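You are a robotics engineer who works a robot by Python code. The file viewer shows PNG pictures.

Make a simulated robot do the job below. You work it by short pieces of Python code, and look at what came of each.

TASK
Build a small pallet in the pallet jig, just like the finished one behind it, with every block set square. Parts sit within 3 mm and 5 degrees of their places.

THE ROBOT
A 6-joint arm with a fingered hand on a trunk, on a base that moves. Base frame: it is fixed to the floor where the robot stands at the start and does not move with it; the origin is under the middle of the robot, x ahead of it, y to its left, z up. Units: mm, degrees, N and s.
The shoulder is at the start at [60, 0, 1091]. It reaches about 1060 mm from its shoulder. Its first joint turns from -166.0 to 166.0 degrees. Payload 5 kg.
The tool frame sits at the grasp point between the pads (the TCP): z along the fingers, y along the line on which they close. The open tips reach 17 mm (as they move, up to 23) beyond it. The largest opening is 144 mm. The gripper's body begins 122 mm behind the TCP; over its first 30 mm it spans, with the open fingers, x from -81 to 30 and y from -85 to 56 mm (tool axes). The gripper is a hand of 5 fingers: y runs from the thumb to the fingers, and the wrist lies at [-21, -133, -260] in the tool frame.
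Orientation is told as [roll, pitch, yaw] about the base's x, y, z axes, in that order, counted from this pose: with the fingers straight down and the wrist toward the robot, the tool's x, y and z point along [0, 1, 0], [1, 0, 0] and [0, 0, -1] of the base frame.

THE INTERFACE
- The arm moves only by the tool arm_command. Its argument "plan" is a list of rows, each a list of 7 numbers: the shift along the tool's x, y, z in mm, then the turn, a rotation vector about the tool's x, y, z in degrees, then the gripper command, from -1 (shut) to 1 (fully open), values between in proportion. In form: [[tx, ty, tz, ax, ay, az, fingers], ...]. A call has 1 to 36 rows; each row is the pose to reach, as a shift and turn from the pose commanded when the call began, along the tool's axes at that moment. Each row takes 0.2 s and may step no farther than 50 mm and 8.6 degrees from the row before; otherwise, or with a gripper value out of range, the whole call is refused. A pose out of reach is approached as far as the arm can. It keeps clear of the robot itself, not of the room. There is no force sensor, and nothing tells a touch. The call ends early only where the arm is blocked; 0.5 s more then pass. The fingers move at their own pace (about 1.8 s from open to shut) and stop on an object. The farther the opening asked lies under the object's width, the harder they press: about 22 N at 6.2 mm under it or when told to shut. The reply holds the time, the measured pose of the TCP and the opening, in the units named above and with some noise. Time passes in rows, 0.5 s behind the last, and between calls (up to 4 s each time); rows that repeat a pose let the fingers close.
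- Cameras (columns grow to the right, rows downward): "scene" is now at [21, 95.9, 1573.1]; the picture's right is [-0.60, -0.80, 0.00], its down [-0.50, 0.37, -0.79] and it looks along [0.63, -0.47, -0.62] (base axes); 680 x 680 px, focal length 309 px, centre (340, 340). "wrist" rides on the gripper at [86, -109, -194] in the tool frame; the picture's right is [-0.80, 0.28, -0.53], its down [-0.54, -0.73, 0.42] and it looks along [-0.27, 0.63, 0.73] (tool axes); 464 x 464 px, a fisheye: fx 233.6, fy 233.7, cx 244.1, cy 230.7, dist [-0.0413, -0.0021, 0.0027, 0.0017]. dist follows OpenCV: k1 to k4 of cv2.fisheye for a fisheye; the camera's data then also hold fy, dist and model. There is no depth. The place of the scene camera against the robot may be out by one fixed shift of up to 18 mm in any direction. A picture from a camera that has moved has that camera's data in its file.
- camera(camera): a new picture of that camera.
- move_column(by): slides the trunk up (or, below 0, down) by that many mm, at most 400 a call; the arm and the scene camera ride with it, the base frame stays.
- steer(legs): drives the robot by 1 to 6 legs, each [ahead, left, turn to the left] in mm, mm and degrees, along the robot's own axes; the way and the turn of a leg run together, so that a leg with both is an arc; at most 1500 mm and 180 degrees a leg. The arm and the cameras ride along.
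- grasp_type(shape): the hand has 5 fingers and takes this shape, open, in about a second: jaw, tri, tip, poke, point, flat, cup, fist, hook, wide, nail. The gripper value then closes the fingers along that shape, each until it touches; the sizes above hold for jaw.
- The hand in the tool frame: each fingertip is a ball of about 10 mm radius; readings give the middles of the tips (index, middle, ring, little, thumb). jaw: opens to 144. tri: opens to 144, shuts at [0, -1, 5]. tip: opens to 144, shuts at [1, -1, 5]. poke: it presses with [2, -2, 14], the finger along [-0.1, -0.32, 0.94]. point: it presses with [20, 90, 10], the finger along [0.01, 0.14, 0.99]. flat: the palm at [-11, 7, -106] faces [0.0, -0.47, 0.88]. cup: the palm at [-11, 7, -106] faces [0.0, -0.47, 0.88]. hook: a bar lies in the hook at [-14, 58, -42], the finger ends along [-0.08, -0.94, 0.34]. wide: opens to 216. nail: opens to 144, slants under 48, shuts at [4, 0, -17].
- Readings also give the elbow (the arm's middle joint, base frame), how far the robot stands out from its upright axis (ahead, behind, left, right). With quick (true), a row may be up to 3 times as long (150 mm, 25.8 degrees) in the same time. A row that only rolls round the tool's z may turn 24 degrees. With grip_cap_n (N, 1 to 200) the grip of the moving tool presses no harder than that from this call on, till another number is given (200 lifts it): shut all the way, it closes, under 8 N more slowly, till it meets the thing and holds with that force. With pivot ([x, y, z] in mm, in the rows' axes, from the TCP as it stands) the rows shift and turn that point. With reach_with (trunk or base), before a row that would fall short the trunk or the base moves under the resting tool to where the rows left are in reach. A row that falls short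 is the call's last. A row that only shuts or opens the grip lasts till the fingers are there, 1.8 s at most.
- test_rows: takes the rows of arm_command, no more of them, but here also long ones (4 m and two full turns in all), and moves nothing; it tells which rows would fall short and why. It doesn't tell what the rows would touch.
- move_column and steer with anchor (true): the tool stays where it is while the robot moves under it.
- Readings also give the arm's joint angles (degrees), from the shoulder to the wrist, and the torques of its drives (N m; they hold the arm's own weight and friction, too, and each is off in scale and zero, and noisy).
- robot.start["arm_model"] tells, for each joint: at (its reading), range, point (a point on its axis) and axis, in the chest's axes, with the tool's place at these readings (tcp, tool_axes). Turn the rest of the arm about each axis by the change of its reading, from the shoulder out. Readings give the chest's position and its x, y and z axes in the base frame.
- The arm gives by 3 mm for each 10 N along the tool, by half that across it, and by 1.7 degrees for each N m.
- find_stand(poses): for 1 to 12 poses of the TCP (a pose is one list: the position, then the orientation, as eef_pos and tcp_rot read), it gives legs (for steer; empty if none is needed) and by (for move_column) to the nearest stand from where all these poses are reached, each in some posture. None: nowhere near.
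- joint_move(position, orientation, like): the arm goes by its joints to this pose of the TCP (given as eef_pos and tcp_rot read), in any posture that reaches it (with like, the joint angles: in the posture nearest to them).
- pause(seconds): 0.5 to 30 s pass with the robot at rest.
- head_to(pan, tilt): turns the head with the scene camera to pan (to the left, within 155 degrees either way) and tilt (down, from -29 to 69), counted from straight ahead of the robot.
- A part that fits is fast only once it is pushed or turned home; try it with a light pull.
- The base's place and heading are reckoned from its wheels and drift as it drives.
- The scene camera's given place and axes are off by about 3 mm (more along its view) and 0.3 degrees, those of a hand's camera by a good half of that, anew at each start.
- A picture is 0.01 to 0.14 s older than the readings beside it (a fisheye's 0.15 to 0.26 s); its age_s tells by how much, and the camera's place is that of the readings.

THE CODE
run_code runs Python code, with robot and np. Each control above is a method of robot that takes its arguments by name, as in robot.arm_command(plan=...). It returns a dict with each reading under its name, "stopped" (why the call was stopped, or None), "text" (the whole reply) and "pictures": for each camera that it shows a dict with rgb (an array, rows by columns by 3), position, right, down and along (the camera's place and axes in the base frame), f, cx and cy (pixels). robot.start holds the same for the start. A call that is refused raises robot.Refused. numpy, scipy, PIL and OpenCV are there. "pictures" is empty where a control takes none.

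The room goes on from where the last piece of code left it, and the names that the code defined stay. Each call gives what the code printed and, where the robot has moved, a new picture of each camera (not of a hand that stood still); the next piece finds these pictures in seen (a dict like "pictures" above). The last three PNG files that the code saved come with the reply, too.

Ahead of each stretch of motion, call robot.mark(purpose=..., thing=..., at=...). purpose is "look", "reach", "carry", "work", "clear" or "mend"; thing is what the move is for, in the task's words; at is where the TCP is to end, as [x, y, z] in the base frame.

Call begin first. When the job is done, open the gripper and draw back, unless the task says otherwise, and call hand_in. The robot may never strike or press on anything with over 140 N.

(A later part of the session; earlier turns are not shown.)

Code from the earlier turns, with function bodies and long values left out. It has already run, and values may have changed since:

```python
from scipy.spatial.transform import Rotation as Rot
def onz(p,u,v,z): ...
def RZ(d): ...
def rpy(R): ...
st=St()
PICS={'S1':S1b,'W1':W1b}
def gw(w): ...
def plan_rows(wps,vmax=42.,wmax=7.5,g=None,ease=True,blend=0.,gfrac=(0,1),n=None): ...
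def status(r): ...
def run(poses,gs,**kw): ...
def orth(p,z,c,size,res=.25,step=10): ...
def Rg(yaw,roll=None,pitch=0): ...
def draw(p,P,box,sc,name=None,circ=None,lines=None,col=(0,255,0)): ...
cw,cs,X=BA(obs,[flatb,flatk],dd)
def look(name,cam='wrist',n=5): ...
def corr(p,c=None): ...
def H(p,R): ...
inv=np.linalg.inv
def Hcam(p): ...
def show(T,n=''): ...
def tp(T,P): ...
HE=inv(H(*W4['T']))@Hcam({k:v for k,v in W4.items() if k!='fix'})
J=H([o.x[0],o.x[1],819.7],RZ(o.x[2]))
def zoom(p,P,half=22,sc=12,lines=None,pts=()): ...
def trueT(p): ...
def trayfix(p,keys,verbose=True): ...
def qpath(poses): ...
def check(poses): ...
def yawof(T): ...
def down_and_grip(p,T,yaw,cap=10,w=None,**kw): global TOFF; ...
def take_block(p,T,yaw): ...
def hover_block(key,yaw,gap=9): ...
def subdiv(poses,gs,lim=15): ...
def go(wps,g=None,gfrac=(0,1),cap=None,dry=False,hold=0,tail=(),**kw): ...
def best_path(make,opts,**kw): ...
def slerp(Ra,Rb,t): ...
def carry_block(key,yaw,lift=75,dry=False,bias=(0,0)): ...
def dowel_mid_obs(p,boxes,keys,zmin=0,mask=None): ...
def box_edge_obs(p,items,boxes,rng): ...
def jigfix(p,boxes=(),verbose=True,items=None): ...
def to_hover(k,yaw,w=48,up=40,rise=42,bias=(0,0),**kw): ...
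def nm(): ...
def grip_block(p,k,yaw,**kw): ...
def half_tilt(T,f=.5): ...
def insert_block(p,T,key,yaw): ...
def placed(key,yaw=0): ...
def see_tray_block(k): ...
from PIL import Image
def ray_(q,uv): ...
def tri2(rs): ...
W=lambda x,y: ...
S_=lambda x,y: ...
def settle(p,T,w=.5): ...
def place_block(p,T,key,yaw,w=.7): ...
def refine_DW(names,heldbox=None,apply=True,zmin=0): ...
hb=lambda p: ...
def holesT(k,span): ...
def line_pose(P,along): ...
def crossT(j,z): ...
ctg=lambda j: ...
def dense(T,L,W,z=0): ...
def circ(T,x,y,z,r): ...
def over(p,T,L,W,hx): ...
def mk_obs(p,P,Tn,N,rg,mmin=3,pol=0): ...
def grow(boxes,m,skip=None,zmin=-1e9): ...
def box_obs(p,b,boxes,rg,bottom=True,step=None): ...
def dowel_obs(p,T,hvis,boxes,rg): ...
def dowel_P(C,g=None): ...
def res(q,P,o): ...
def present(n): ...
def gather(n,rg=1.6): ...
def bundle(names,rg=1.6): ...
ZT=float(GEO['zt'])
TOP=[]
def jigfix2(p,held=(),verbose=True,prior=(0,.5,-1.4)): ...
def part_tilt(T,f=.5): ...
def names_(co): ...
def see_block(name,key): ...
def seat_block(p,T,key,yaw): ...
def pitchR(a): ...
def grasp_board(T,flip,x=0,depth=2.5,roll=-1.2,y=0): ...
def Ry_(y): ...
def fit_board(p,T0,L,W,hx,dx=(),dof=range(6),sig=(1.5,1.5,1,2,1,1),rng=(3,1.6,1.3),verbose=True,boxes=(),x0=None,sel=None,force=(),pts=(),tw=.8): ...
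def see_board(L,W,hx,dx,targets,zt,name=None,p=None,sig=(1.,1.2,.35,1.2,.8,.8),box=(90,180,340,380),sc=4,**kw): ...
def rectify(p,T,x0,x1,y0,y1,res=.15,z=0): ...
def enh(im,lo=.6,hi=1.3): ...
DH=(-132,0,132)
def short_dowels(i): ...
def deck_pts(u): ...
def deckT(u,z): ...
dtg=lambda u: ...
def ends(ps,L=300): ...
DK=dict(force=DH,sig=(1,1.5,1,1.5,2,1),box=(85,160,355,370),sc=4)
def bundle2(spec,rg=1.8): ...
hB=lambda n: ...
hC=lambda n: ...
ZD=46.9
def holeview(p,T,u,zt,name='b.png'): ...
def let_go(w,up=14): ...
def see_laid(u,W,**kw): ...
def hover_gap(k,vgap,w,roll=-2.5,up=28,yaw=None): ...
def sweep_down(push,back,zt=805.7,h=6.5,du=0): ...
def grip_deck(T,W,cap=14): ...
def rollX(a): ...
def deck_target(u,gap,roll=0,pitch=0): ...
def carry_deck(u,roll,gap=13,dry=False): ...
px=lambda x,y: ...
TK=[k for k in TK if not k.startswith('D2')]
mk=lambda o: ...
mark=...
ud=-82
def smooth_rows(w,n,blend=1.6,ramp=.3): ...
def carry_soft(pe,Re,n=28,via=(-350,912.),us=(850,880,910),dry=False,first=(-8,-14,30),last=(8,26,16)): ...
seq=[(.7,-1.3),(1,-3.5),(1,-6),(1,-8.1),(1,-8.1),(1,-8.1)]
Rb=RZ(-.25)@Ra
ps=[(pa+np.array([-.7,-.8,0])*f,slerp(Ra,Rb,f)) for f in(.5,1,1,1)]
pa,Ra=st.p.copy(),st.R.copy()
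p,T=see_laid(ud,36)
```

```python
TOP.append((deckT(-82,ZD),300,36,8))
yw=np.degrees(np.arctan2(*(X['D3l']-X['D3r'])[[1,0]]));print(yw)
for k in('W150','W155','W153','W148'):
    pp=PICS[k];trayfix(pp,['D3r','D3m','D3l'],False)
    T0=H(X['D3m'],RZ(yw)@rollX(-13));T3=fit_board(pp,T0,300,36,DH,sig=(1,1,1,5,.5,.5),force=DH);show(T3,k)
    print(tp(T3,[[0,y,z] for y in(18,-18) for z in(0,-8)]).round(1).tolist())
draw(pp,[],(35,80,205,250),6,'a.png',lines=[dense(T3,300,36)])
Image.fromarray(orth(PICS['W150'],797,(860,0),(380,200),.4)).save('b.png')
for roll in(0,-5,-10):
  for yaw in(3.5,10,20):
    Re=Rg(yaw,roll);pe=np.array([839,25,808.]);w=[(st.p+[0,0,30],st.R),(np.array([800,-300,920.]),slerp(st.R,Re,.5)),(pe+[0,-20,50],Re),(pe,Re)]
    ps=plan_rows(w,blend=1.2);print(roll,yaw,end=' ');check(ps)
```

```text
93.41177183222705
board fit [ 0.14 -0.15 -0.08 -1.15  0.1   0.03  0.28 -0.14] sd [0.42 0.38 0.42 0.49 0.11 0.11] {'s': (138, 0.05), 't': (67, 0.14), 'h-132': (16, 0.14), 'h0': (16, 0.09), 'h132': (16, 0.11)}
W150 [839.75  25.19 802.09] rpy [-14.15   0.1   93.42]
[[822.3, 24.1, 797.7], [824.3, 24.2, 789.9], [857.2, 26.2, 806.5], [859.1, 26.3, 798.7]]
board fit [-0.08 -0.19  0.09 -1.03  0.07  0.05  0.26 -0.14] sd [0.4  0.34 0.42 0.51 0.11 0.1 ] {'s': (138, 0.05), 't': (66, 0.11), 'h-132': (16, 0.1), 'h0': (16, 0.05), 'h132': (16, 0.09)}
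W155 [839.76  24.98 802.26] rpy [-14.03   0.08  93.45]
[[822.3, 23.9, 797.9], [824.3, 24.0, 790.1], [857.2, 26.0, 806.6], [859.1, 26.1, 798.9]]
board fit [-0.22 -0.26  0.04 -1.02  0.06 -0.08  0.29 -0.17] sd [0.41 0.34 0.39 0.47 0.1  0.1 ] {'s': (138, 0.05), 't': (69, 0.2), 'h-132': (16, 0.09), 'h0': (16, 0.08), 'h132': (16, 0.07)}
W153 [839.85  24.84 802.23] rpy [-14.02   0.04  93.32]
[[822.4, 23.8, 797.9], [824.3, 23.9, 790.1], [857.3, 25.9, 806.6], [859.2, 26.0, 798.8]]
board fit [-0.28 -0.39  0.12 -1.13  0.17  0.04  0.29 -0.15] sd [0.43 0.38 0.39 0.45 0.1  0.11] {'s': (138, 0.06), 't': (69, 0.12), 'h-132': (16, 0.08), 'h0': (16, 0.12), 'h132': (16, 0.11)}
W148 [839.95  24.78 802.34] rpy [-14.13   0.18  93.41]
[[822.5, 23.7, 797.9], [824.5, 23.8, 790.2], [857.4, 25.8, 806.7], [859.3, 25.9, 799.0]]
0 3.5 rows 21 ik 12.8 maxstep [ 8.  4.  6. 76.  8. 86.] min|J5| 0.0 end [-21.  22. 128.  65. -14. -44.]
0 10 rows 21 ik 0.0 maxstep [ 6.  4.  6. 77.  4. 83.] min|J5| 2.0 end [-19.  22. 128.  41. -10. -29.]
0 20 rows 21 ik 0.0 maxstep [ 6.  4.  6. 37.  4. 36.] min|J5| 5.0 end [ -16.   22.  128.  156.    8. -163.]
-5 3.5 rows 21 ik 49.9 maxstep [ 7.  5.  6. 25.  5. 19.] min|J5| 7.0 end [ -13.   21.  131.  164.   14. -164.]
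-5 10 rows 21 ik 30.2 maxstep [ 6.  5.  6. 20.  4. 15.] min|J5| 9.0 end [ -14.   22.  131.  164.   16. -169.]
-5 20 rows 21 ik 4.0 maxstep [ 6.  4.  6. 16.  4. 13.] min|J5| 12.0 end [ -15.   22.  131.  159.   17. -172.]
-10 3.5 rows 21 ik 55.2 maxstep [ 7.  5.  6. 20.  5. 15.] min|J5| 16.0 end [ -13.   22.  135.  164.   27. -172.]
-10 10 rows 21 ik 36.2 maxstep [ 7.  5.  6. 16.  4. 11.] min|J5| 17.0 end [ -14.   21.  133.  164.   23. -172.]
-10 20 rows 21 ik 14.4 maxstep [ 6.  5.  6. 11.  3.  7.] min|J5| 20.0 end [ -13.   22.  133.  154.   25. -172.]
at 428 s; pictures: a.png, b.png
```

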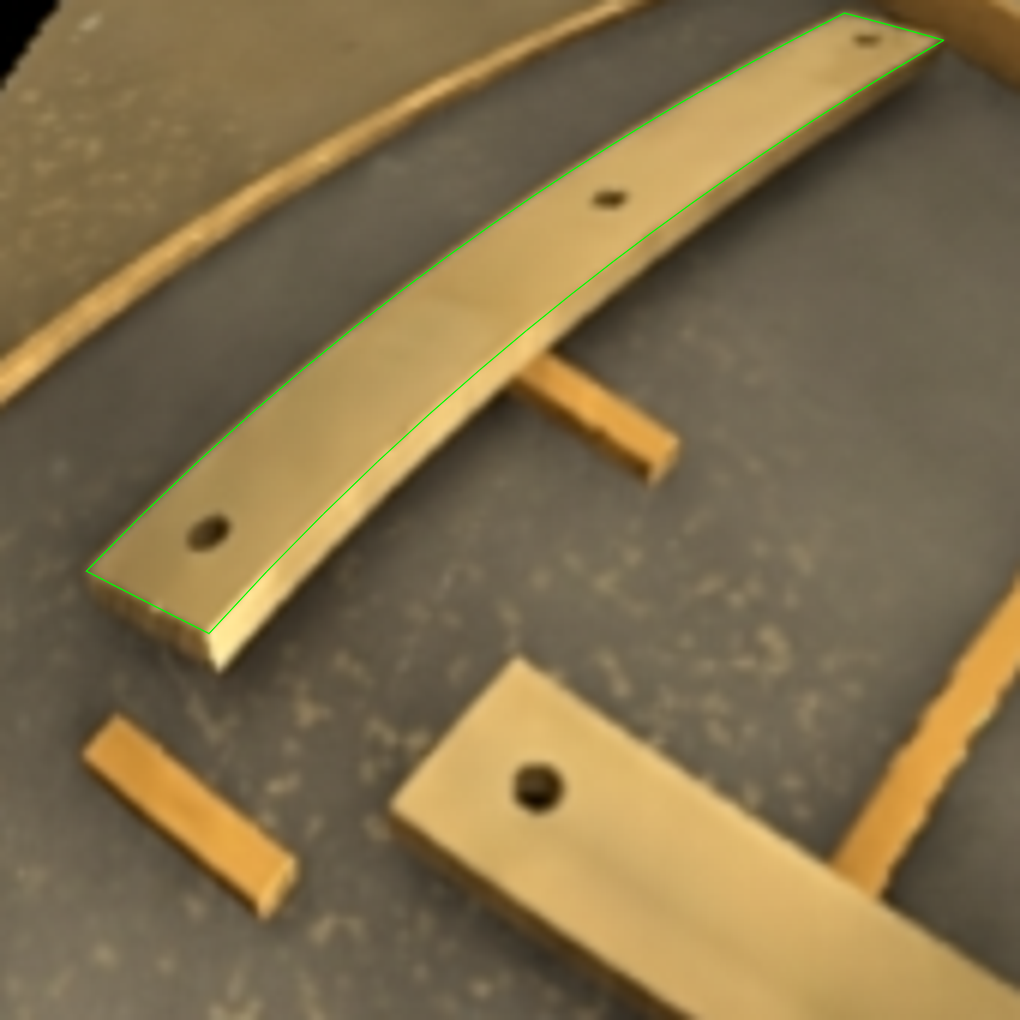

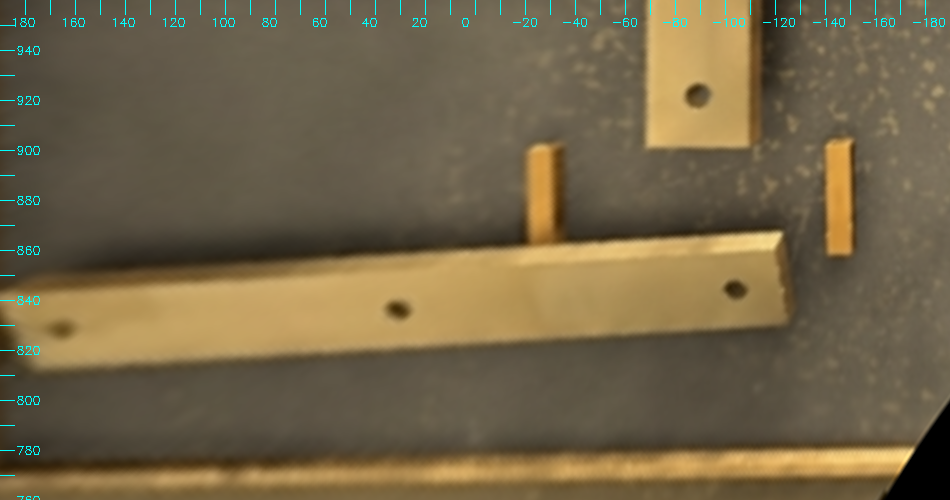

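```python
pe=np.array([839,25,808.]);Re=Rg(3.4,0)
res_=[]
for uu in(800,880,960):
  for zz in(930,980,1030):
    for ro in(0,8,15):
      w=[(st.p+[5,10,40],st.R),(np.array([uu,-250,zz]),Rg(0,ro*.8)),(np.array([(uu+839)/2,-40,zz-25.]),Rg(2,ro)),(pe+[0,0,25],Re),(pe,Re)]
      ps=plan_rows(w,blend=1.6);Q,e=qpath(ps);d=np.abs(np.diff(Q,axis=0));res_.append((d.max().round(),uu,zz,ro,len(ps),round(e,1),np.abs(Q[:,4]).min().round(),Q[-1].round().tolist()))
for a in sorted(res_)[:8]:print(a)
for dz in(100,150,200,250):
    w=[(st.p+[5,10,30],st.R),(np.array([800,-300,915.]),Rg(0,0)),(pe+[0,-20,45],Re),(pe,Re)]
    ps=plan_rows(w,blend=1.6);pre=[(st.p+[0,0,dz*f],st.R) for f in np.linspace(.1,1,10)];Q,e=qpath(pre+[(a+[0,0,dz],b) for a,b in ps]);Q=Q[-len(ps):];d=np.abs(np.diff(Q,axis=0))
    print(dz,len(ps),d.max(0).round(),round(e,1),np.abs(Q[:,4]).min().round(),Q[0].round(),Q[-1].round())
```

```text
(np.float64(30.0), 800, 980, 0, 22, np.float64(0.0), np.float64(11.0), [-21.0, 22.0, 128.0, -121.0, 14.0, 129.0])
(np.float64(30.0), 880, 930, 0, 22, np.float64(0.0), np.float64(10.0), [-21.0, 22.0, 128.0, -121.0, 14.0, 129.0])
(np.float64(31.0), 800, 1030, 0, 23, np.float64(0.0), np.float64(12.0), [-21.0, 22.0, 128.0, -121.0, 14.0, 129.0])
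(np.float64(32.0), 880, 980, 0, 23, np.float64(0.0), np.float64(11.0), [-21.0, 22.0, 128.0, -121.0, 14.0, 129.0])
(np.float64(32.0), 880, 1030, 0, 24, np.float64(0.0), np.float64(11.0), [-21.0, 22.0, 128.0, -121.0, 14.0, 129.0])
(np.float64(32.0), 960, 930, 0, 23, np.float64(0.0), np.float64(10.0), [-21.0, 22.0, 128.0, -121.0, 14.0, 129.0])
(np.float64(33.0), 960, 980, 0, 24, np.float64(0.0), np.float64(11.0), [-21.0, 22.0, 128.0, -121.0, 14.0, 129.0])
(np.float64(33.0), 960, 1030, 0, 25, np.float64(0.0), np.float64(11.0), [-21.0, 22.0, 128.0, -121.0, 14.0, 129.0])
100 20 [ 6.  5.  6. 12.  4. 16.] 0.0 16.0 [  70.   24.   94.   40.   65. -119.] [-21.   9. 127. -54.  16.  60.]
150 20 [ 6.  5.  6.  8.  3. 12.] 0.0 22.0 [  70.   21.   91.   35.   69. -114.] [-21.   4. 124. -39.  22.  40.]
200 20 [ 6.  5.  6.  6.  3. 10.] 0.0 30.0 [  70.   19.   87.   31.   74. -110.] [-21.  -1. 121. -32.  30.  29.]
250 20 [6. 5. 6. 5. 3. 9.] 0.0 38.0 [  70.   18.   81.   27.   79. -106.] [-21.  -4. 117. -29.  38.  21.]
at 428 s; pictures: none, as the robot has not moved
```

```python
Re=Rg(3.4,0);ph=np.array([841,25,992.])
w=[(st.p+[5,12,40],st.R),(np.array([780,-330,1010.]),slerp(st.R,Re,.6)),(ph,Re)]
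ps=go(w,blend=1.6,dry=True);Q,e=qpath(ps);print(Q.round())
```

```text
rows 23 ik 0.0 maxstep [ 7.  5.  5. 11.  4. 14.] min|J5| 21.0 end [-21.   1. 122. -34.  27.  32.]
[[  70.   34.   97.   51.   59. -131.]
 [  70.   32.   98.   50.   59. -129.]
 [  69.   28.  100.   49.   59. -127.]
 [  66.   23.  106.   49.   56. -125.]
 [  63.   18.  111.   50.   53. -122.]
 [  60.   13.  116.   51.   51. -119.]
 [  56.    8.  120.   50.   48. -115.]
 [  51.    4.  123.   50.   45. -109.]
 [  46.    0.  126.   48.   42. -102.]
 [  41.   -3.  128.   45.   39.  -94.]
 [  35.   -6.  130.   42.   36.  -85.]
 [  29.   -9.  131.   38.   32.  -75.]
 [  23.  -10.  133.   33.   28.  -64.]
 [  16.  -11.  133.   26.   25.  -51.]
 [  12.  -11.  133.   22.   24.  -44.]
 [   9.  -11.  133.   16.   22.  -36.]
 [   6.  -10.  133.   11.   22.  -27.]
 [   2.  -10.  133.    4.   21.  -19.]
 [  -1.   -9.  132.   -2.   21.  -10.]
 [  -4.   -8.  131.   -8.   21.   -2.]
 [ -10.   -6.  129.  -19.   22.   12.]
 [ -16.   -3.  126.  -27.   24.   23.]
 [ -20.   -0.  123.  -32.   26.   30.]
 [ -21.    1.  122.  -34.   27.   32.]]
at 428 s; pictures: none, as the robot has not moved
```

```python
st.thing='light deck board';mark('reach',st.thing,np.array([842,25,810.]))
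r=go(w,blend=1.6,g=gw(48),gfrac=(.3,.8))
z0=r['chest position'][2]
r=robot.move_column(by=-150);st.r=r;st.p=st.p+[0,0,-150];status(r);print(r['chest position'][2]-z0,r['stopped'])
p=look(nm());trayfix(p,TK);st.tips=tp(trueT(p),np.array(r['fingertips'])[[0,1,4]]);print(st.tips)
T3=fit_board(p,H([839.8,25,802.2],RZ(93.4)@rollX(-14.1)),300,36,DH,sig=(3,3,3,2,1,1),force=DH);show(T3,'D3');show(HE@inv(Hcam(p))@T3,'in tool')
draw(p,[],(85,160,355,370),4,'b.png',lines=[dense(T3,300,36)]+[circ(T3,x,0,0,4.5) for x in DH])
```

```text
rows 23 ik 0.0 maxstep [ 7.  5.  5. 11.  4. 14.] min|J5| 21.0 end [-21.   1. 122. -34.  27.  32.]
t 433.4 pos [844.73  23.9  994.4 ] rpy [-0.  -0.1  3.1] err [ 3.73 -1.1   2.4 ] [ 0.01 -0.1  -0.3 ] w 46.2 stop None
  q [-21.1, 0.9, 0.0, 121.7, -33.3, 27.5, 31.4] tau [-0.04, -20.41, -0.42, -16.25, -0.47, -1.79, 0.04] chest [ 267.88 -147.6  1091.1 ]
t 435.8 pos [845.32  22.3  846.8 ] rpy [-0.  -0.1  3.1] err [ 4.32 -2.7   4.8 ] [ 0.01 -0.1  -0.3 ] w 46.2 stop None
  q [-21.1, 0.8, 0.0, 121.6, -33.2, 27.6, 31.2] tau [0.22, -19.87, -0.2, -16.57, -0.61, -1.82, 0.11] chest [ 266.82 -147.92  940.7 ]
-150.39999999999986 None
W161 camTCP [843.99  25.45 845.71] [ 0.04 -0.14  3.05] err [2.99 0.45 3.71] [ 0.05 -0.14 -0.35]
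fix [ 2.    0.77  0.98  0.01 -0.02 -0.  ] res px [0.03]
['D3l'] true-cmd [5.05 1.23 4.71]
[[878.87  40.2  841.01]
 [879.55  16.2  841.59]
 [812.02  24.23 842.42]]
board fit [ 0.07  0.48  1.49 -1.42  0.25 -0.19  0.07 -0.32] sd [0.12 0.09 0.27 0.94 0.14 0.05] {'s': (85, 0.06), 'h-132': (16, 0.09), 'h0': (16, 0.05), 'h132': (16, 0.05)}
D3 [838.97  25.02 803.52] rpy [-15.52   0.2   93.16]
in tool [-0.87 -7.26 43.17] rpy [164.64  -0.24  -0.11]
at 436 s; pictures: scene, wrist, b.png
```

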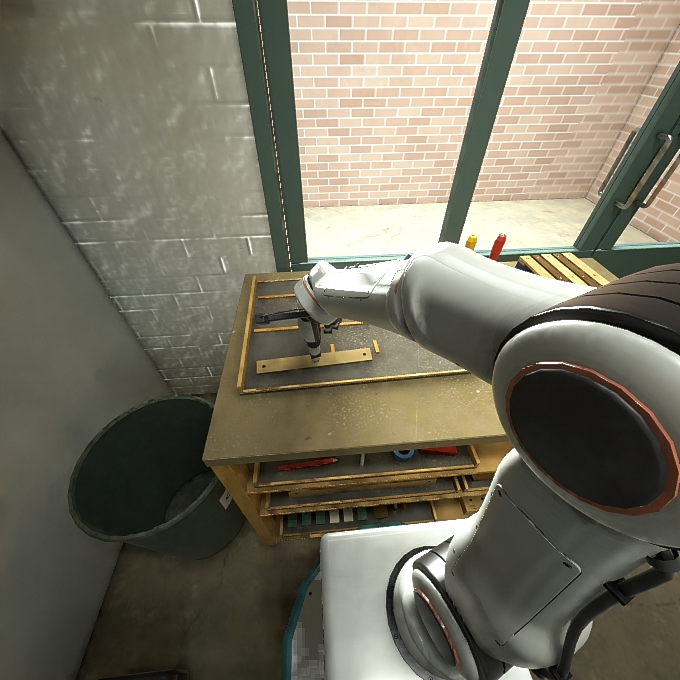

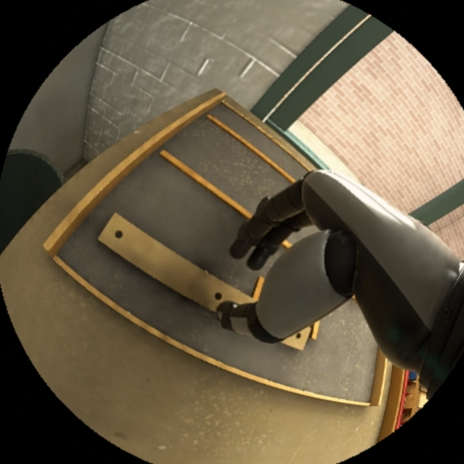

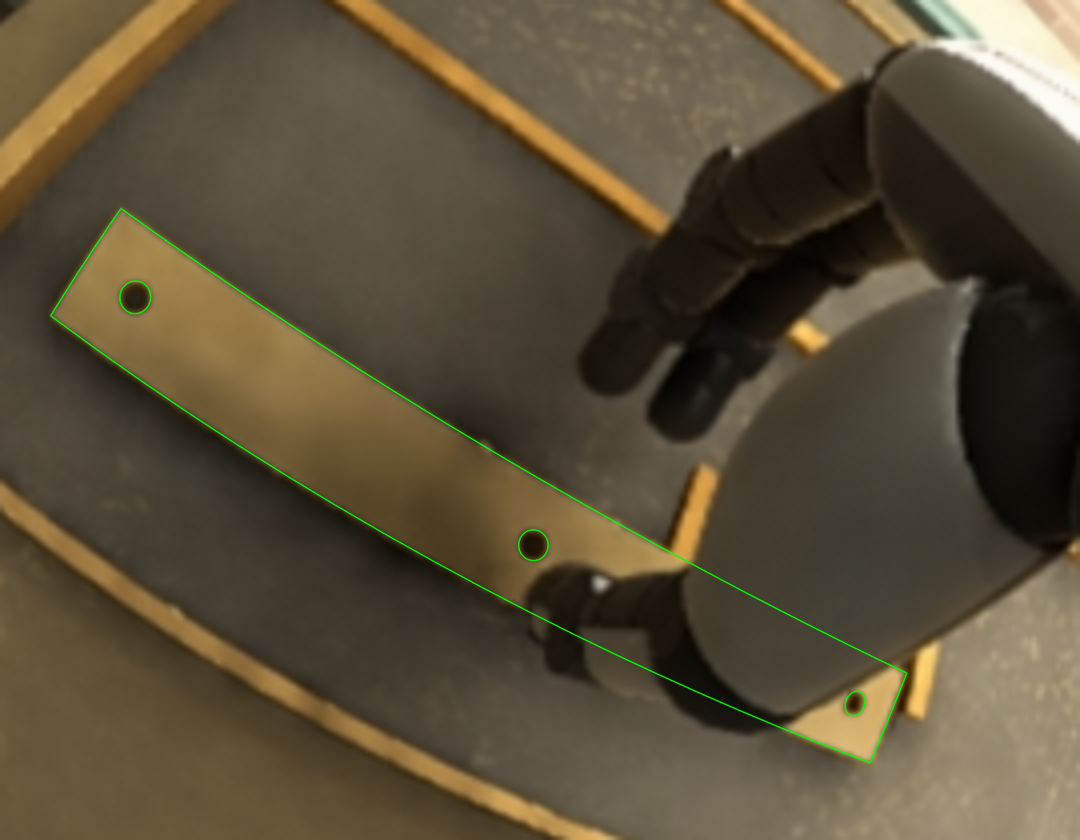

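```python
TD3=H([839.8,25,802.2],RZ(93.4)@rollX(-14.1))
pp=p;print(onz(corr(p),85+485/4-.4,160+443/4-.4,790.),onz(corr(p),85+485/4-.4,160+443/4-.4,800.))
def enh2(a):
    a=a.astype(np.float32);return np.clip(255*(a/max(a.max(),1))**.7,0,255).astype(np.uint8)
ims=[enh2(zoom(PICS[k],np.array([858,50,800.]),24,10)) for k in('W161','W148','W155','W130')]
Image.fromarray(np.vstack([np.hstack(ims[:2]),np.hstack(ims[2:])])).save('a.png')
```

```text
[865.34  48.25 790.  ] [860.14  50.51 800.  ]
at 436 s; pictures: a.png
```

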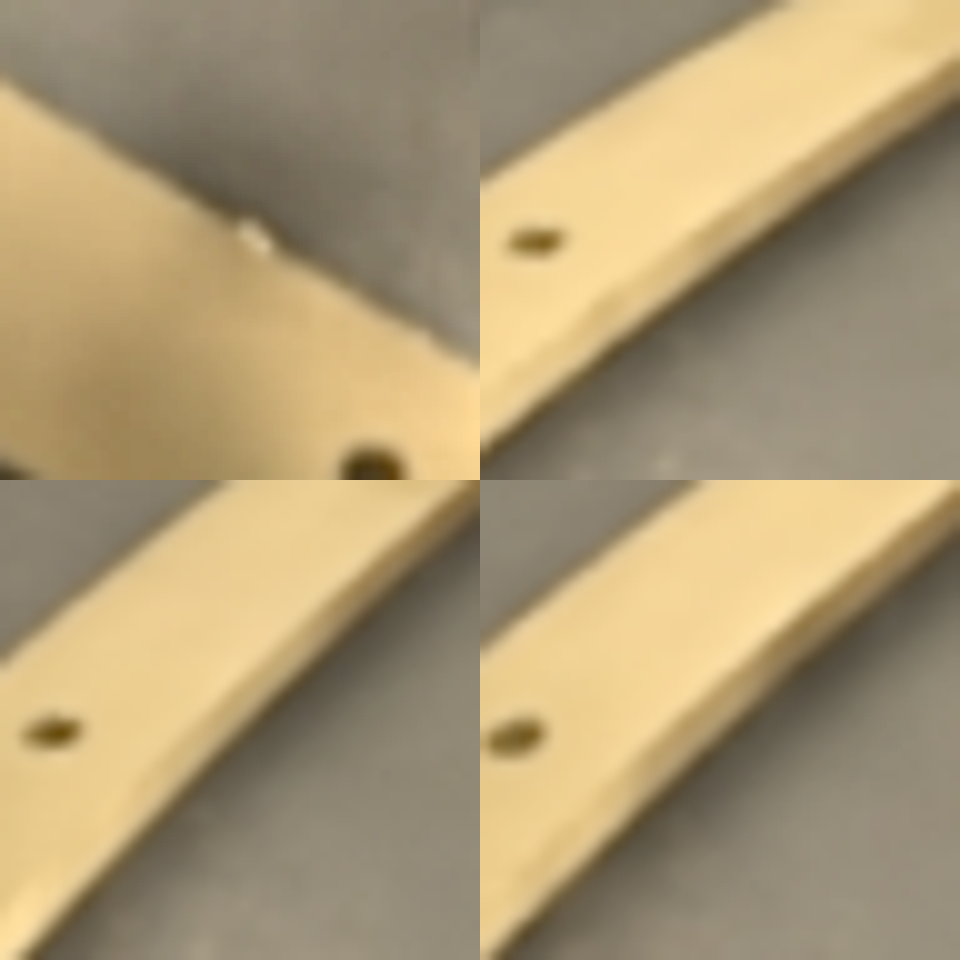

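```python
def by_board(p,T3,Tw):
    """true TCP, from the board seen in the picture and its known place"""
    return Tw@inv(HE@inv(Hcam(p))@T3)
off=np.array([6.0,1.3,3.4]);pa,Ra=st.p.copy(),st.R.copy();Rb=Rg(3.6,-2)
pb=np.array([843.0,20.,808.7])-off
ps=[(pa+(pb-pa)*np.array([min(1,f*1.6)]*2+[f]),slerp(Ra,Rb,min(1,f*1.6))) for f in(.15,.42,.7,.9,1,1,1)]
assert check(ps);r=run(ps,[st.g]*len(ps))
p=look(nm());p['fix']=np.array([2.,.5,0,0,0,0])
T3=fit_board(p,TD3,300,36,DH,sig=(3,3,3,.5,.3,.5),force=DH);show(T3,'D3');TB=HE@inv(Hcam(p))@T3;show(TB,'in tool')
p['fix'][:3]+=TD3[:3,3]-T3[:3,3];st.tips=tp(trueT(p),np.array(r['fingertips'])[[0,1,4]]);print(st.tips,'true-cmd',trueT(p)[:3,3]-st.p)
draw(p,[],(85,160,355,370),4,'b.png',lines=[dense(TD3,300,36)]+[circ(TD3,x,0,0,4.5) for x in DH])
```

```text
rows 7 ik 0.0 maxstep [0. 1. 2. 4. 3. 5.] min|J5| 19.0 end [-21.   2. 127. -45.  19.  48.]
t 437.5 pos [839.6   17.74 807.5 ] rpy [ 0.1 -1.9  3.2] err [ 2.6  -0.96  2.2 ] [ 0.09  0.11 -0.4 ] w 46.5 stop None
  q [-20.7, 2.3, 0.0, 126.7, -43.7, 19.3, 46.0] tau [0.2, -19.57, -0.4, -16.01, -0.63, -1.34, 0.08] chest [ 266.82 -147.92  940.7 ]
W162 camTCP [840.72  18.81 807.62] [ 0.18 -1.94  3.3 ] err [3.72 0.11 2.32] [ 0.17  0.07 -0.3 ]
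board fit [-0.4  -1.09  0.62 -0.39  0.13 -0.17 -0.29 -0.27] sd [0.12 0.09 0.21 0.44 0.1  0.05] {'s': (79, 0.14), 'h-132': (16, 0.16), 'h0': (16, 0.18), 'h132': (16, 0.27)}
D3 [840.72  24.66 803.07] rpy [-14.49   0.08  93.21]
in tool [ 5.43 -1.82  4.52] rpy [167.45  -0.26   0.09]
[[874.69  33.79 802.14]
 [875.46   9.8  802.64]
 [806.5   17.64 801.26]] true-cmd [4.78 0.96 1.46]
at 438 s; pictures: scene, wrist, b.png
```

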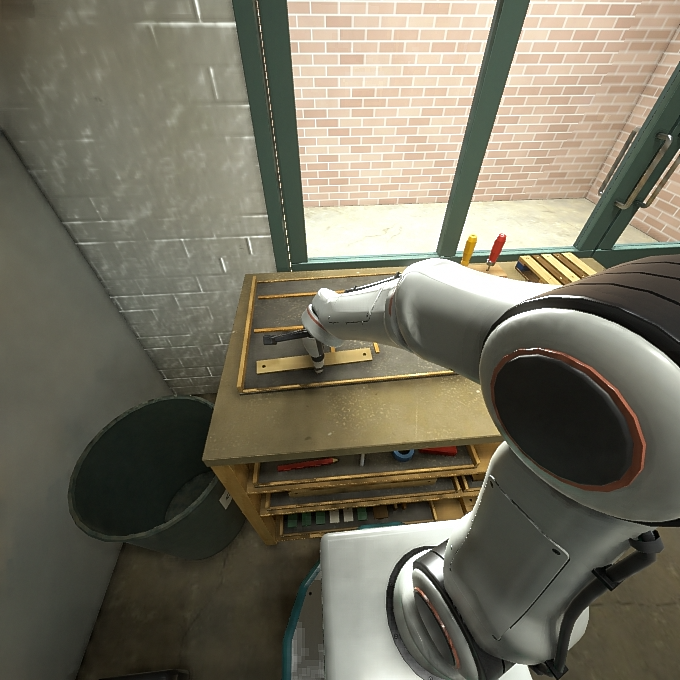

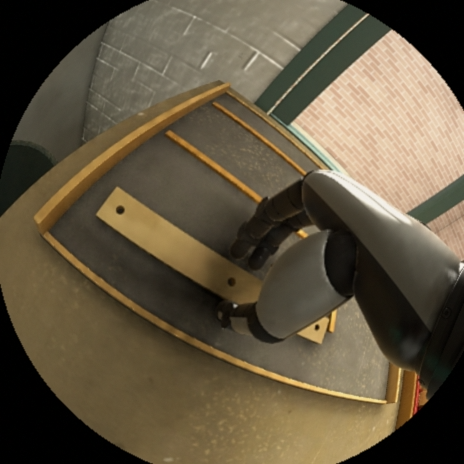

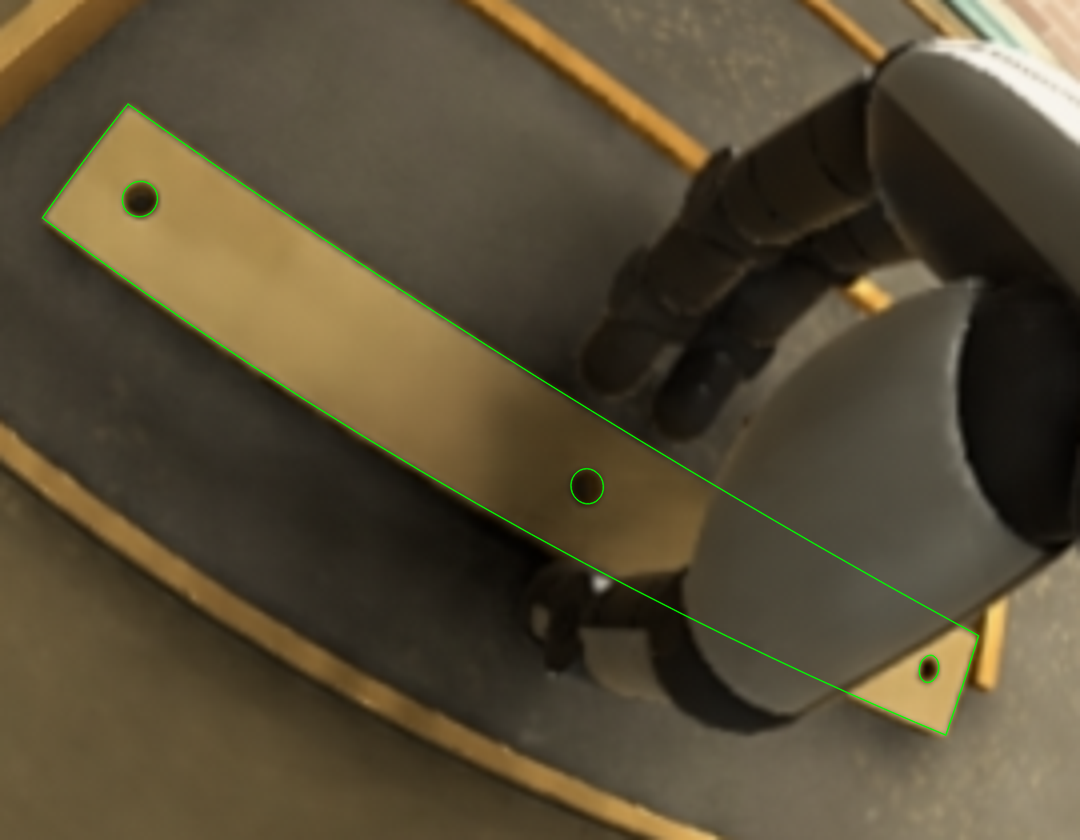

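```python
pa,Ra=st.p.copy(),st.R.copy();d=RZ(3.4)
mark('work',st.thing,pa+[23,5,1])
seq=[(3,0,.7),(8,0,.9),(14,0,.9),(20,0,.9),(26,0,.9),(29.5,0,.9),(28.5,0,.9),(25,2,.9),(23,5,.9),(23,5,.9),(23,5,.9)]
ps=[(pa+d@np.array(s_,float),Ra) for s_ in seq];assert check(ps);r=run(ps,[st.g]*len(ps));print(r['fingertips'])
p=look(nm());p['fix']=PICS['W162']['fix'].copy()
draw(p,[],(85,160,355,370),4,'b.png')
```

```text
rows 11 ik 0.0 maxstep [0. 1. 1. 1. 0. 1.] min|J5| 19.0 end [-21.   6. 123. -43.  19.  45.]
t 439.8 pos [864.39  25.59 809.3 ] rpy [ 0.  -1.9  3.2] err [4.73 0.53 3.1 ] [-0.01  0.1  -0.4 ] w 46.6 stop None
  q [-20.6, 6.0, 0.0, 122.4, -42.3, 19.9, 44.2] tau [0.73, -20.79, -0.52, -15.93, -0.4, -1.57, 0.05] chest [ 266.92 -147.89  940.7 ]
[[12.2, 33.5, 5.8], [-11.8, 32.9, 5.2], [-36.4, -9.6, -78.4], [-50.8, -11.5, -88.4], [0.0, -35.5, 4.3]]
W163 camTCP [864.64  26.64 808.52] [ 0.06 -2.01  3.27] err [4.98 1.58 2.32] [ 0.06 -0.   -0.33]
at 440 s; pictures: scene, wrist, b.png
```

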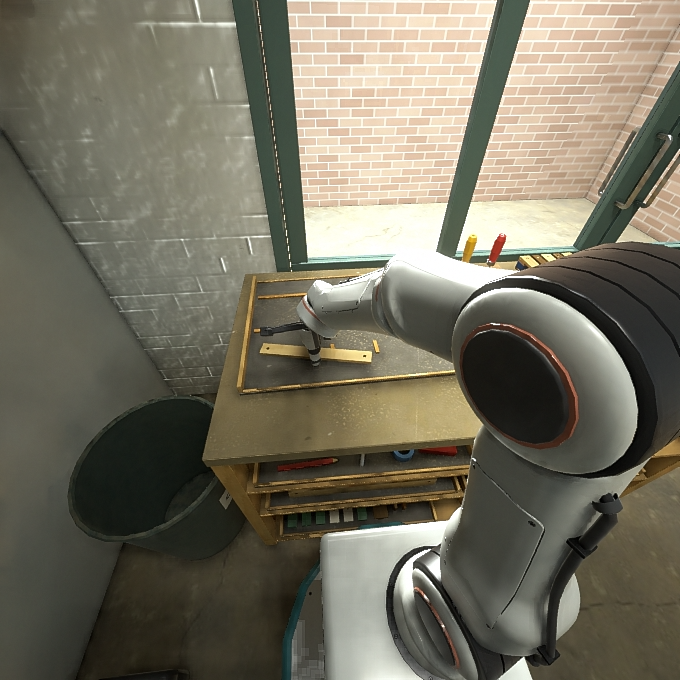

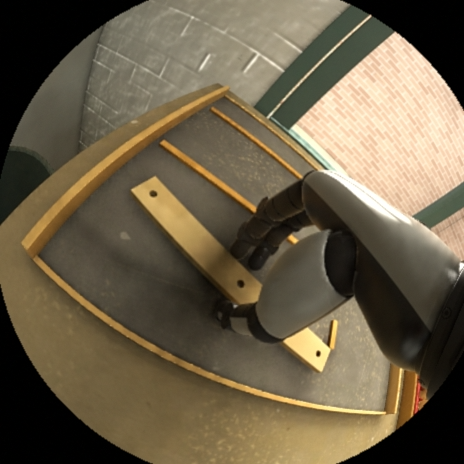

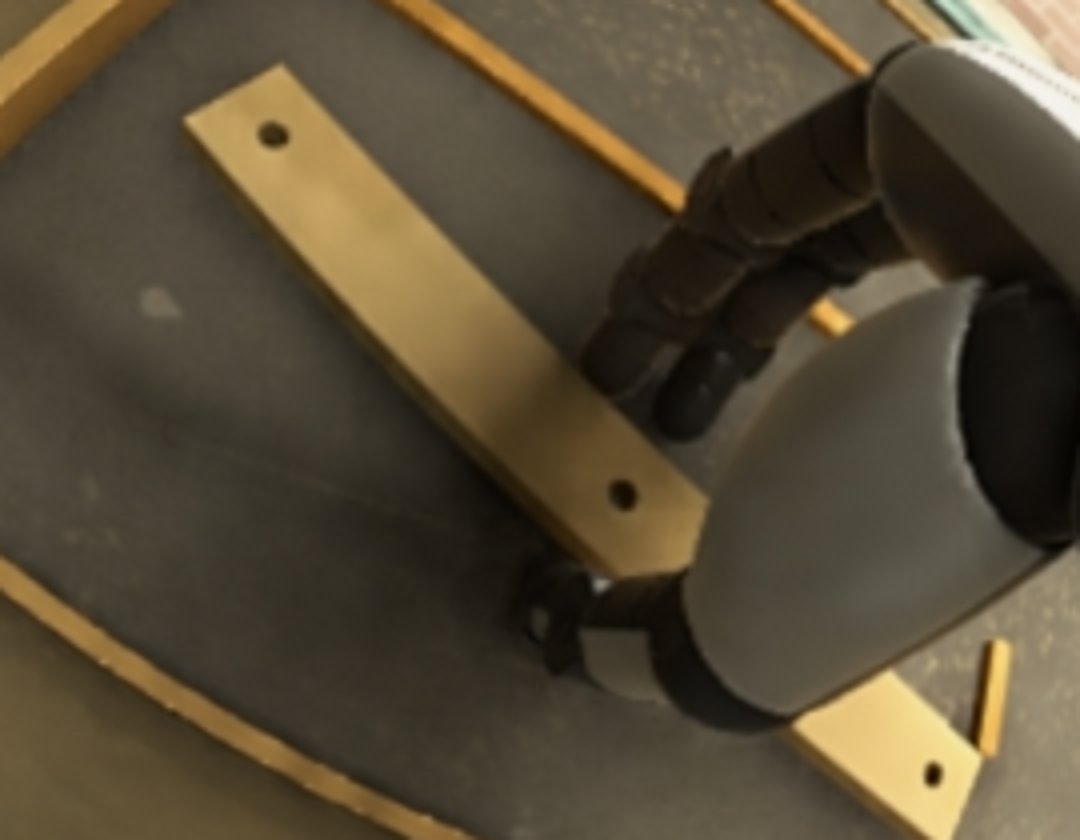

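```python
uvz=lambda x,y:np.array([85+x/4-.375,160+y/4-.375])
a_=onz(corr(p),*uvz(272,134),799.);b_=onz(corr(p),*uvz(933,774),806.);print(a_,b_)
yw=np.degrees(np.arctan2(*(a_-b_)[[1,0]]));c=(a_+b_)/2
for ro in(0,-12):
    T3=fit_board(p,H(c,RZ(yw)@pitchR(1.5)@rollX(ro)),300,36,DH,sig=(4,4,4,10,3,3),force=DH,rng=(4,3,1.6,1.3),pts=[([132,0,0],uvz(272,134),.5),([0,0,0],uvz(622,495),.5),([-132,0,0],uvz(933,774),.5)]);show(T3,'D3');show(HE@inv(Hcam(p))@T3,'in tool')
print(tp(T3,[[x,y,-8] for x in(150,0,-150) for y in(18,-18)]).round(1).tolist())
print('rail end in board',tp(inv(T3),[[856,-21,797.5],[856,-31,797.5]]).round(1))
st.tips=tp(trueT(p),np.array(r['fingertips'])[[0,1,4]]);print(st.tips,tp(inv(T3),st.tips))
draw(p,[],(85,160,355,385),4,'b.png',lines=[dense(T3,300,36),dense(T3@H([0,0,-8],np.eye(3)),300,36)]+[circ(T3,x,0,0,4.5) for x in DH])
```

```text
[898.37 151.42 799.  ] [ 836.87 -108.    806.  ]
board fit [ 1.1   1.02  1.3  -1.09  0.62 -0.49  0.21 -0.28] sd [0.13 0.12 0.16 0.45 0.09 0.07] {'s': (90, 0.09), 't': (41, 0.04), 'h-132': (16, 0.04), 'h0': (16, 0.08), 'h132': (16, 0.09)}
D3 [866.89  23.05 803.77] rpy [-1.11  2.12 76.17]
in tool [-4.49  0.78  3.9 ] rpy [-179.21   -2.77   17.02]
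board fit [ 1.11  0.73  1.49 10.88  0.67 -0.42  0.21 -0.28] sd [0.13 0.09 0.18 0.45 0.1  0.06] {'s': (90, 0.09), 't': (41, 0.04), 'h-132': (16, 0.04), 'h0': (16, 0.08), 'h132': (16, 0.09)}
D3 [866.88  23.05 803.77] rpy [-1.14  2.12 76.17]
in tool [-4.49  0.77  3.89] rpy [-179.24   -2.77   17.02]
[[885.3, 172.6, 789.9], [920.3, 164.0, 790.6], [849.5, 27.0, 795.4], [884.4, 18.4, 796.1], [813.7, -118.5, 801.0], [848.6, -127.1, 801.7]]
rail end in board [[-45.1   0.2  -7.9]
 [-54.8  -2.2  -8.4]]
[[898.65  41.59 803.04]
 [899.4   17.59 803.59]
 [830.45  25.47 802.1 ]] [[ 25.6  -26.41  -0.32]
 [  2.47 -32.87  -0.75]
 [ -6.3   35.98  -1.19]]
at 440 s; pictures: b.png
```

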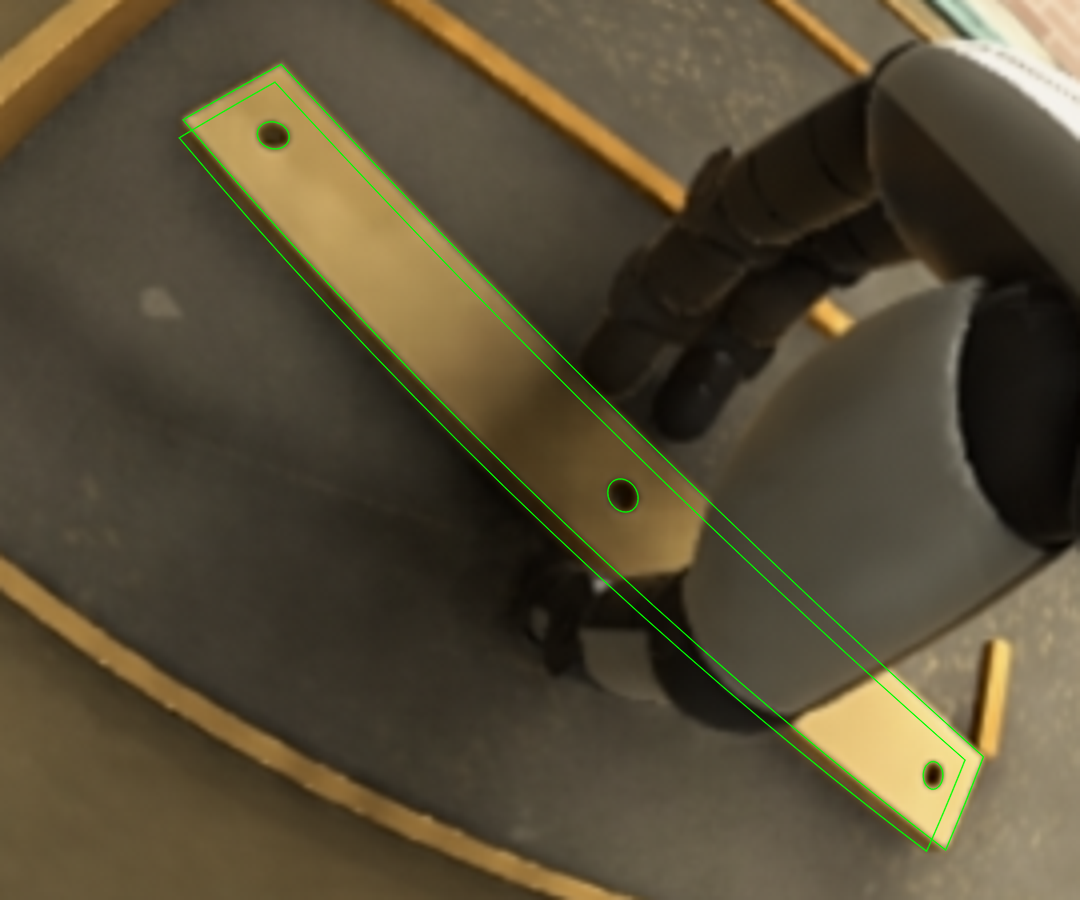

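```python
Tdes=H([0,0,3.7],Rot.from_euler('xyz',[-179.2,0,0],degrees=True).as_matrix());show(Tdes,'want')
Tn=T3@inv(Tdes);Tt=trueT(p);print(Tn[:3,3],rpy(Tn[:3,:3]),tp(Tn,np.array(r['fingertips'])[[0,1,4]]))
pa,Ra=st.p.copy(),st.R.copy();Rb=Tn[:3,:3]@Tt[:3,:3].T@Ra;pb=pa+Tn[:3,3]-Tt[:3,3]
mark('reach',st.thing,pb)
ps=[(pa+(pb-pa)*f+[0,0,.8*np.sin(np.pi*f)],slerp(Ra,Rb,f)) for f in(.15,.45,.8,1,1,1)];assert check(ps);r=run(ps,[st.g]*len(ps))
p=look(nm());p['fix']=PICS['W162']['fix'].copy()
T2=fit_board(p,T3,300,36,DH,sig=(3,3,3,3,2,2),force=DH,rng=(4,3,1.6,1.3));show(T2,'D3');show(HE@inv(Hcam(p))@T2,'in tool')
st.tips=tp(trueT(p),np.array(r['fingertips'])[[0,1,4]]);print(st.tips,tp(inv(T2),st.tips))
draw(p,[],(85,160,355,370),4,'b.png',lines=[dense(T2,300,36)]+[circ(T2,x,0,0,4.5) for x in DH])
```

```text
want [0.  0.  3.7] rpy [-179.2    0.     0. ]
[866.79  23.22 807.47] [ -2.12  -1.94 -13.76] [[902.37  26.83 802.36]
 [896.04   3.72 803.83]
 [832.44  31.47 801.97]]
rows 6 ik 0.0 maxstep [2. 1. 1. 7. 6. 9.] min|J5| 20.0 end [-26.   8. 120. -62.  37.  70.]
t 441.9 pos [863.98  19.71 808.  ] rpy [ -2.   -2.  -13.5] err [ 3.24 -1.08  1.98] [ 0.16 -0.12 -0.06] w 46.6 stop None
  q [-26.2, 8.3, 0.0, 119.4, -61.6, 37.0, 69.3] tau [-0.44, -22.16, -0.6, -14.89, -1.09, -0.6, 0.05] chest [ 266.89 -147.8   940.7 ]
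W164 camTCP [865.12  20.74 808.55] [ -1.87  -2.03 -13.49] err [ 4.39 -0.06  2.52] [ 0.28 -0.18 -0.04]
board fit [-0.78 -0.14 -0.33  0.15 -0.17  0.18  0.14 -0.26] sd [0.12 0.13 0.2  0.5  0.11 0.07] {'s': (70, 0.06), 't': (31, 0.04), 'h-132': (16, 0.07), 'h0': (16, 0.11), 'h132': (16, 0.08)}
D3 [866.84  22.25 803.48] rpy [-0.99  1.95 76.35]
in tool [0.94 0.32 4.2 ] rpy [-178.95   -0.09    0.1 ]
[[901.77  25.39 802.68]
 [895.55   2.24 804.04]
 [831.81  29.68 802.13]] [[ 11.32 -33.19  -0.98]
 [-12.68 -32.62  -0.43]
 [ -1.    35.81  -0.76]]
at 442 s; pictures: scene, wrist, b.png
```

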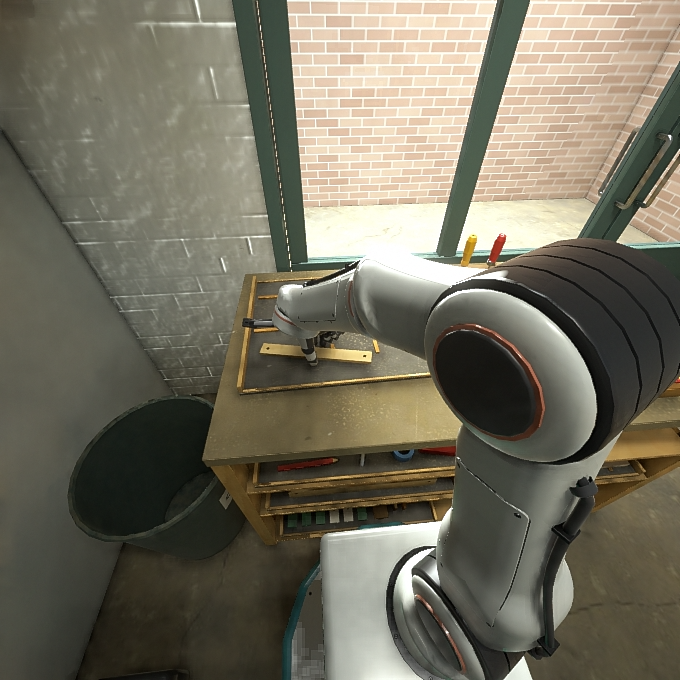

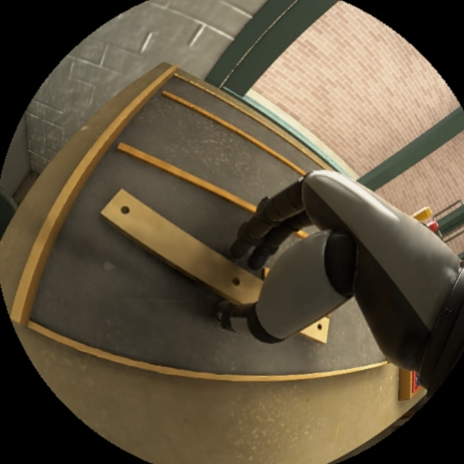

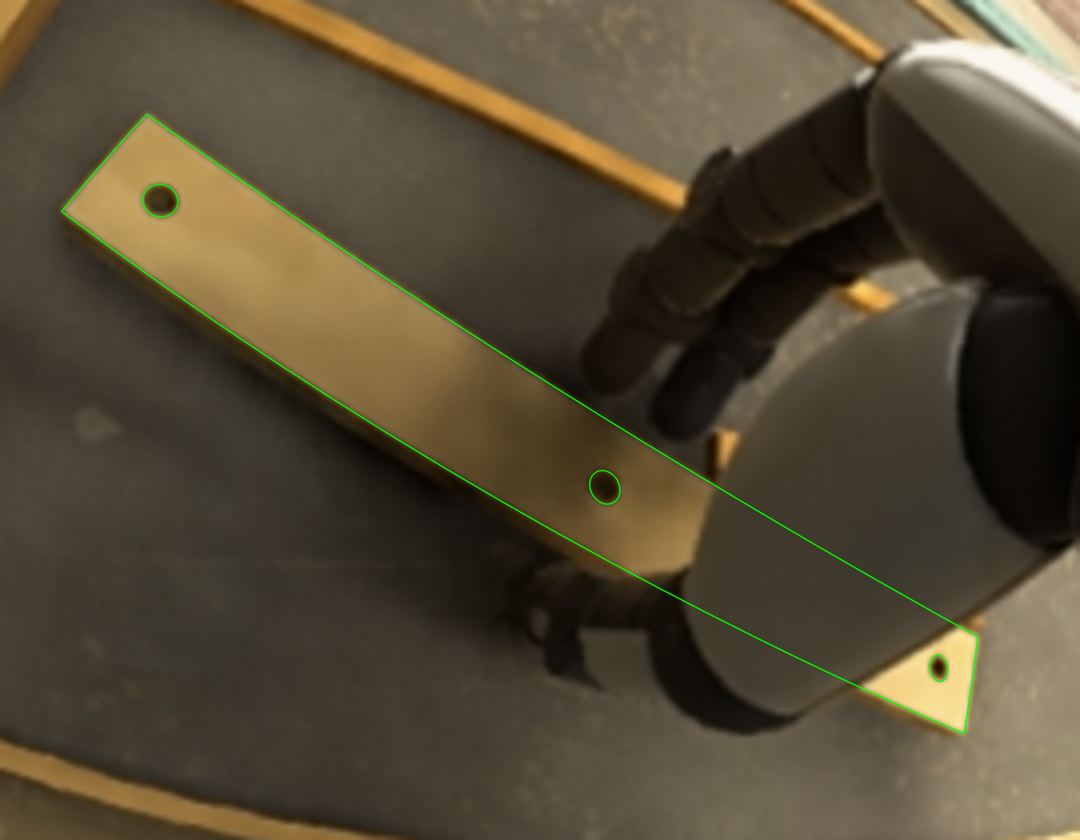

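```python
r=run([(st.p,st.R)]*3,[gw(29)]*3,grip_cap_n=14);print(r['fingertips'])
q=look(nm());T=fit_board(q,Hcam(q)@inv(Hcam(p))@T2,300,36,DH,sig=(3,3,1,2,1,2),force=DH);st.held=inv(Hcam(q))@T;st.held0=st.held.copy();show(HE@st.held,'in tool')
draw(q,[],(85,160,355,370),4,'b.png',lines=[dense(T,300,36)]+[circ(T,x,0,0,4.5) for x in DH])
```

```text
t 443.6 pos [864.02  18.89 806.7 ] rpy [ -2.   -1.9 -13.5] err [ 3.28 -1.9   0.68] [ 0.18 -0.03 -0.06] w 33.0 stop None
  q [-26.2, 8.3, 0.0, 119.6, -61.6, 37.0, 69.5] tau [-0.37, -22.31, -0.37, -15.41, -1.26, -0.62, 0.07] chest [ 266.89 -147.8   940.7 ]
[[11.4, 26.5, 5.0], [-13.0, 25.6, 5.0], [-34.9, -8.2, -89.7], [-51.2, -9.8, -98.0], [-0.1, -27.6, 3.8]]
W165 camTCP [863.83  21.14 806.94] [ -1.86  -2.08 -13.56] err [3.09 0.35 0.92] [ 0.27 -0.24 -0.12]
board fit [-0.11 -0.74  1.04  0.59  0.1  -0.12  0.24 -0.33] sd [0.12 0.13 0.19 0.48 0.1  0.07] {'s': (75, 0.07), 't': (35, 0.03), 'h-132': (16, 0.09), 'h0': (16, 0.05), 'h132': (16, 0.11)}
in tool [0.83 1.08 3.17] rpy [-178.36   -0.19    0.21]
at 444 s; pictures: scene, wrist, b.png
```

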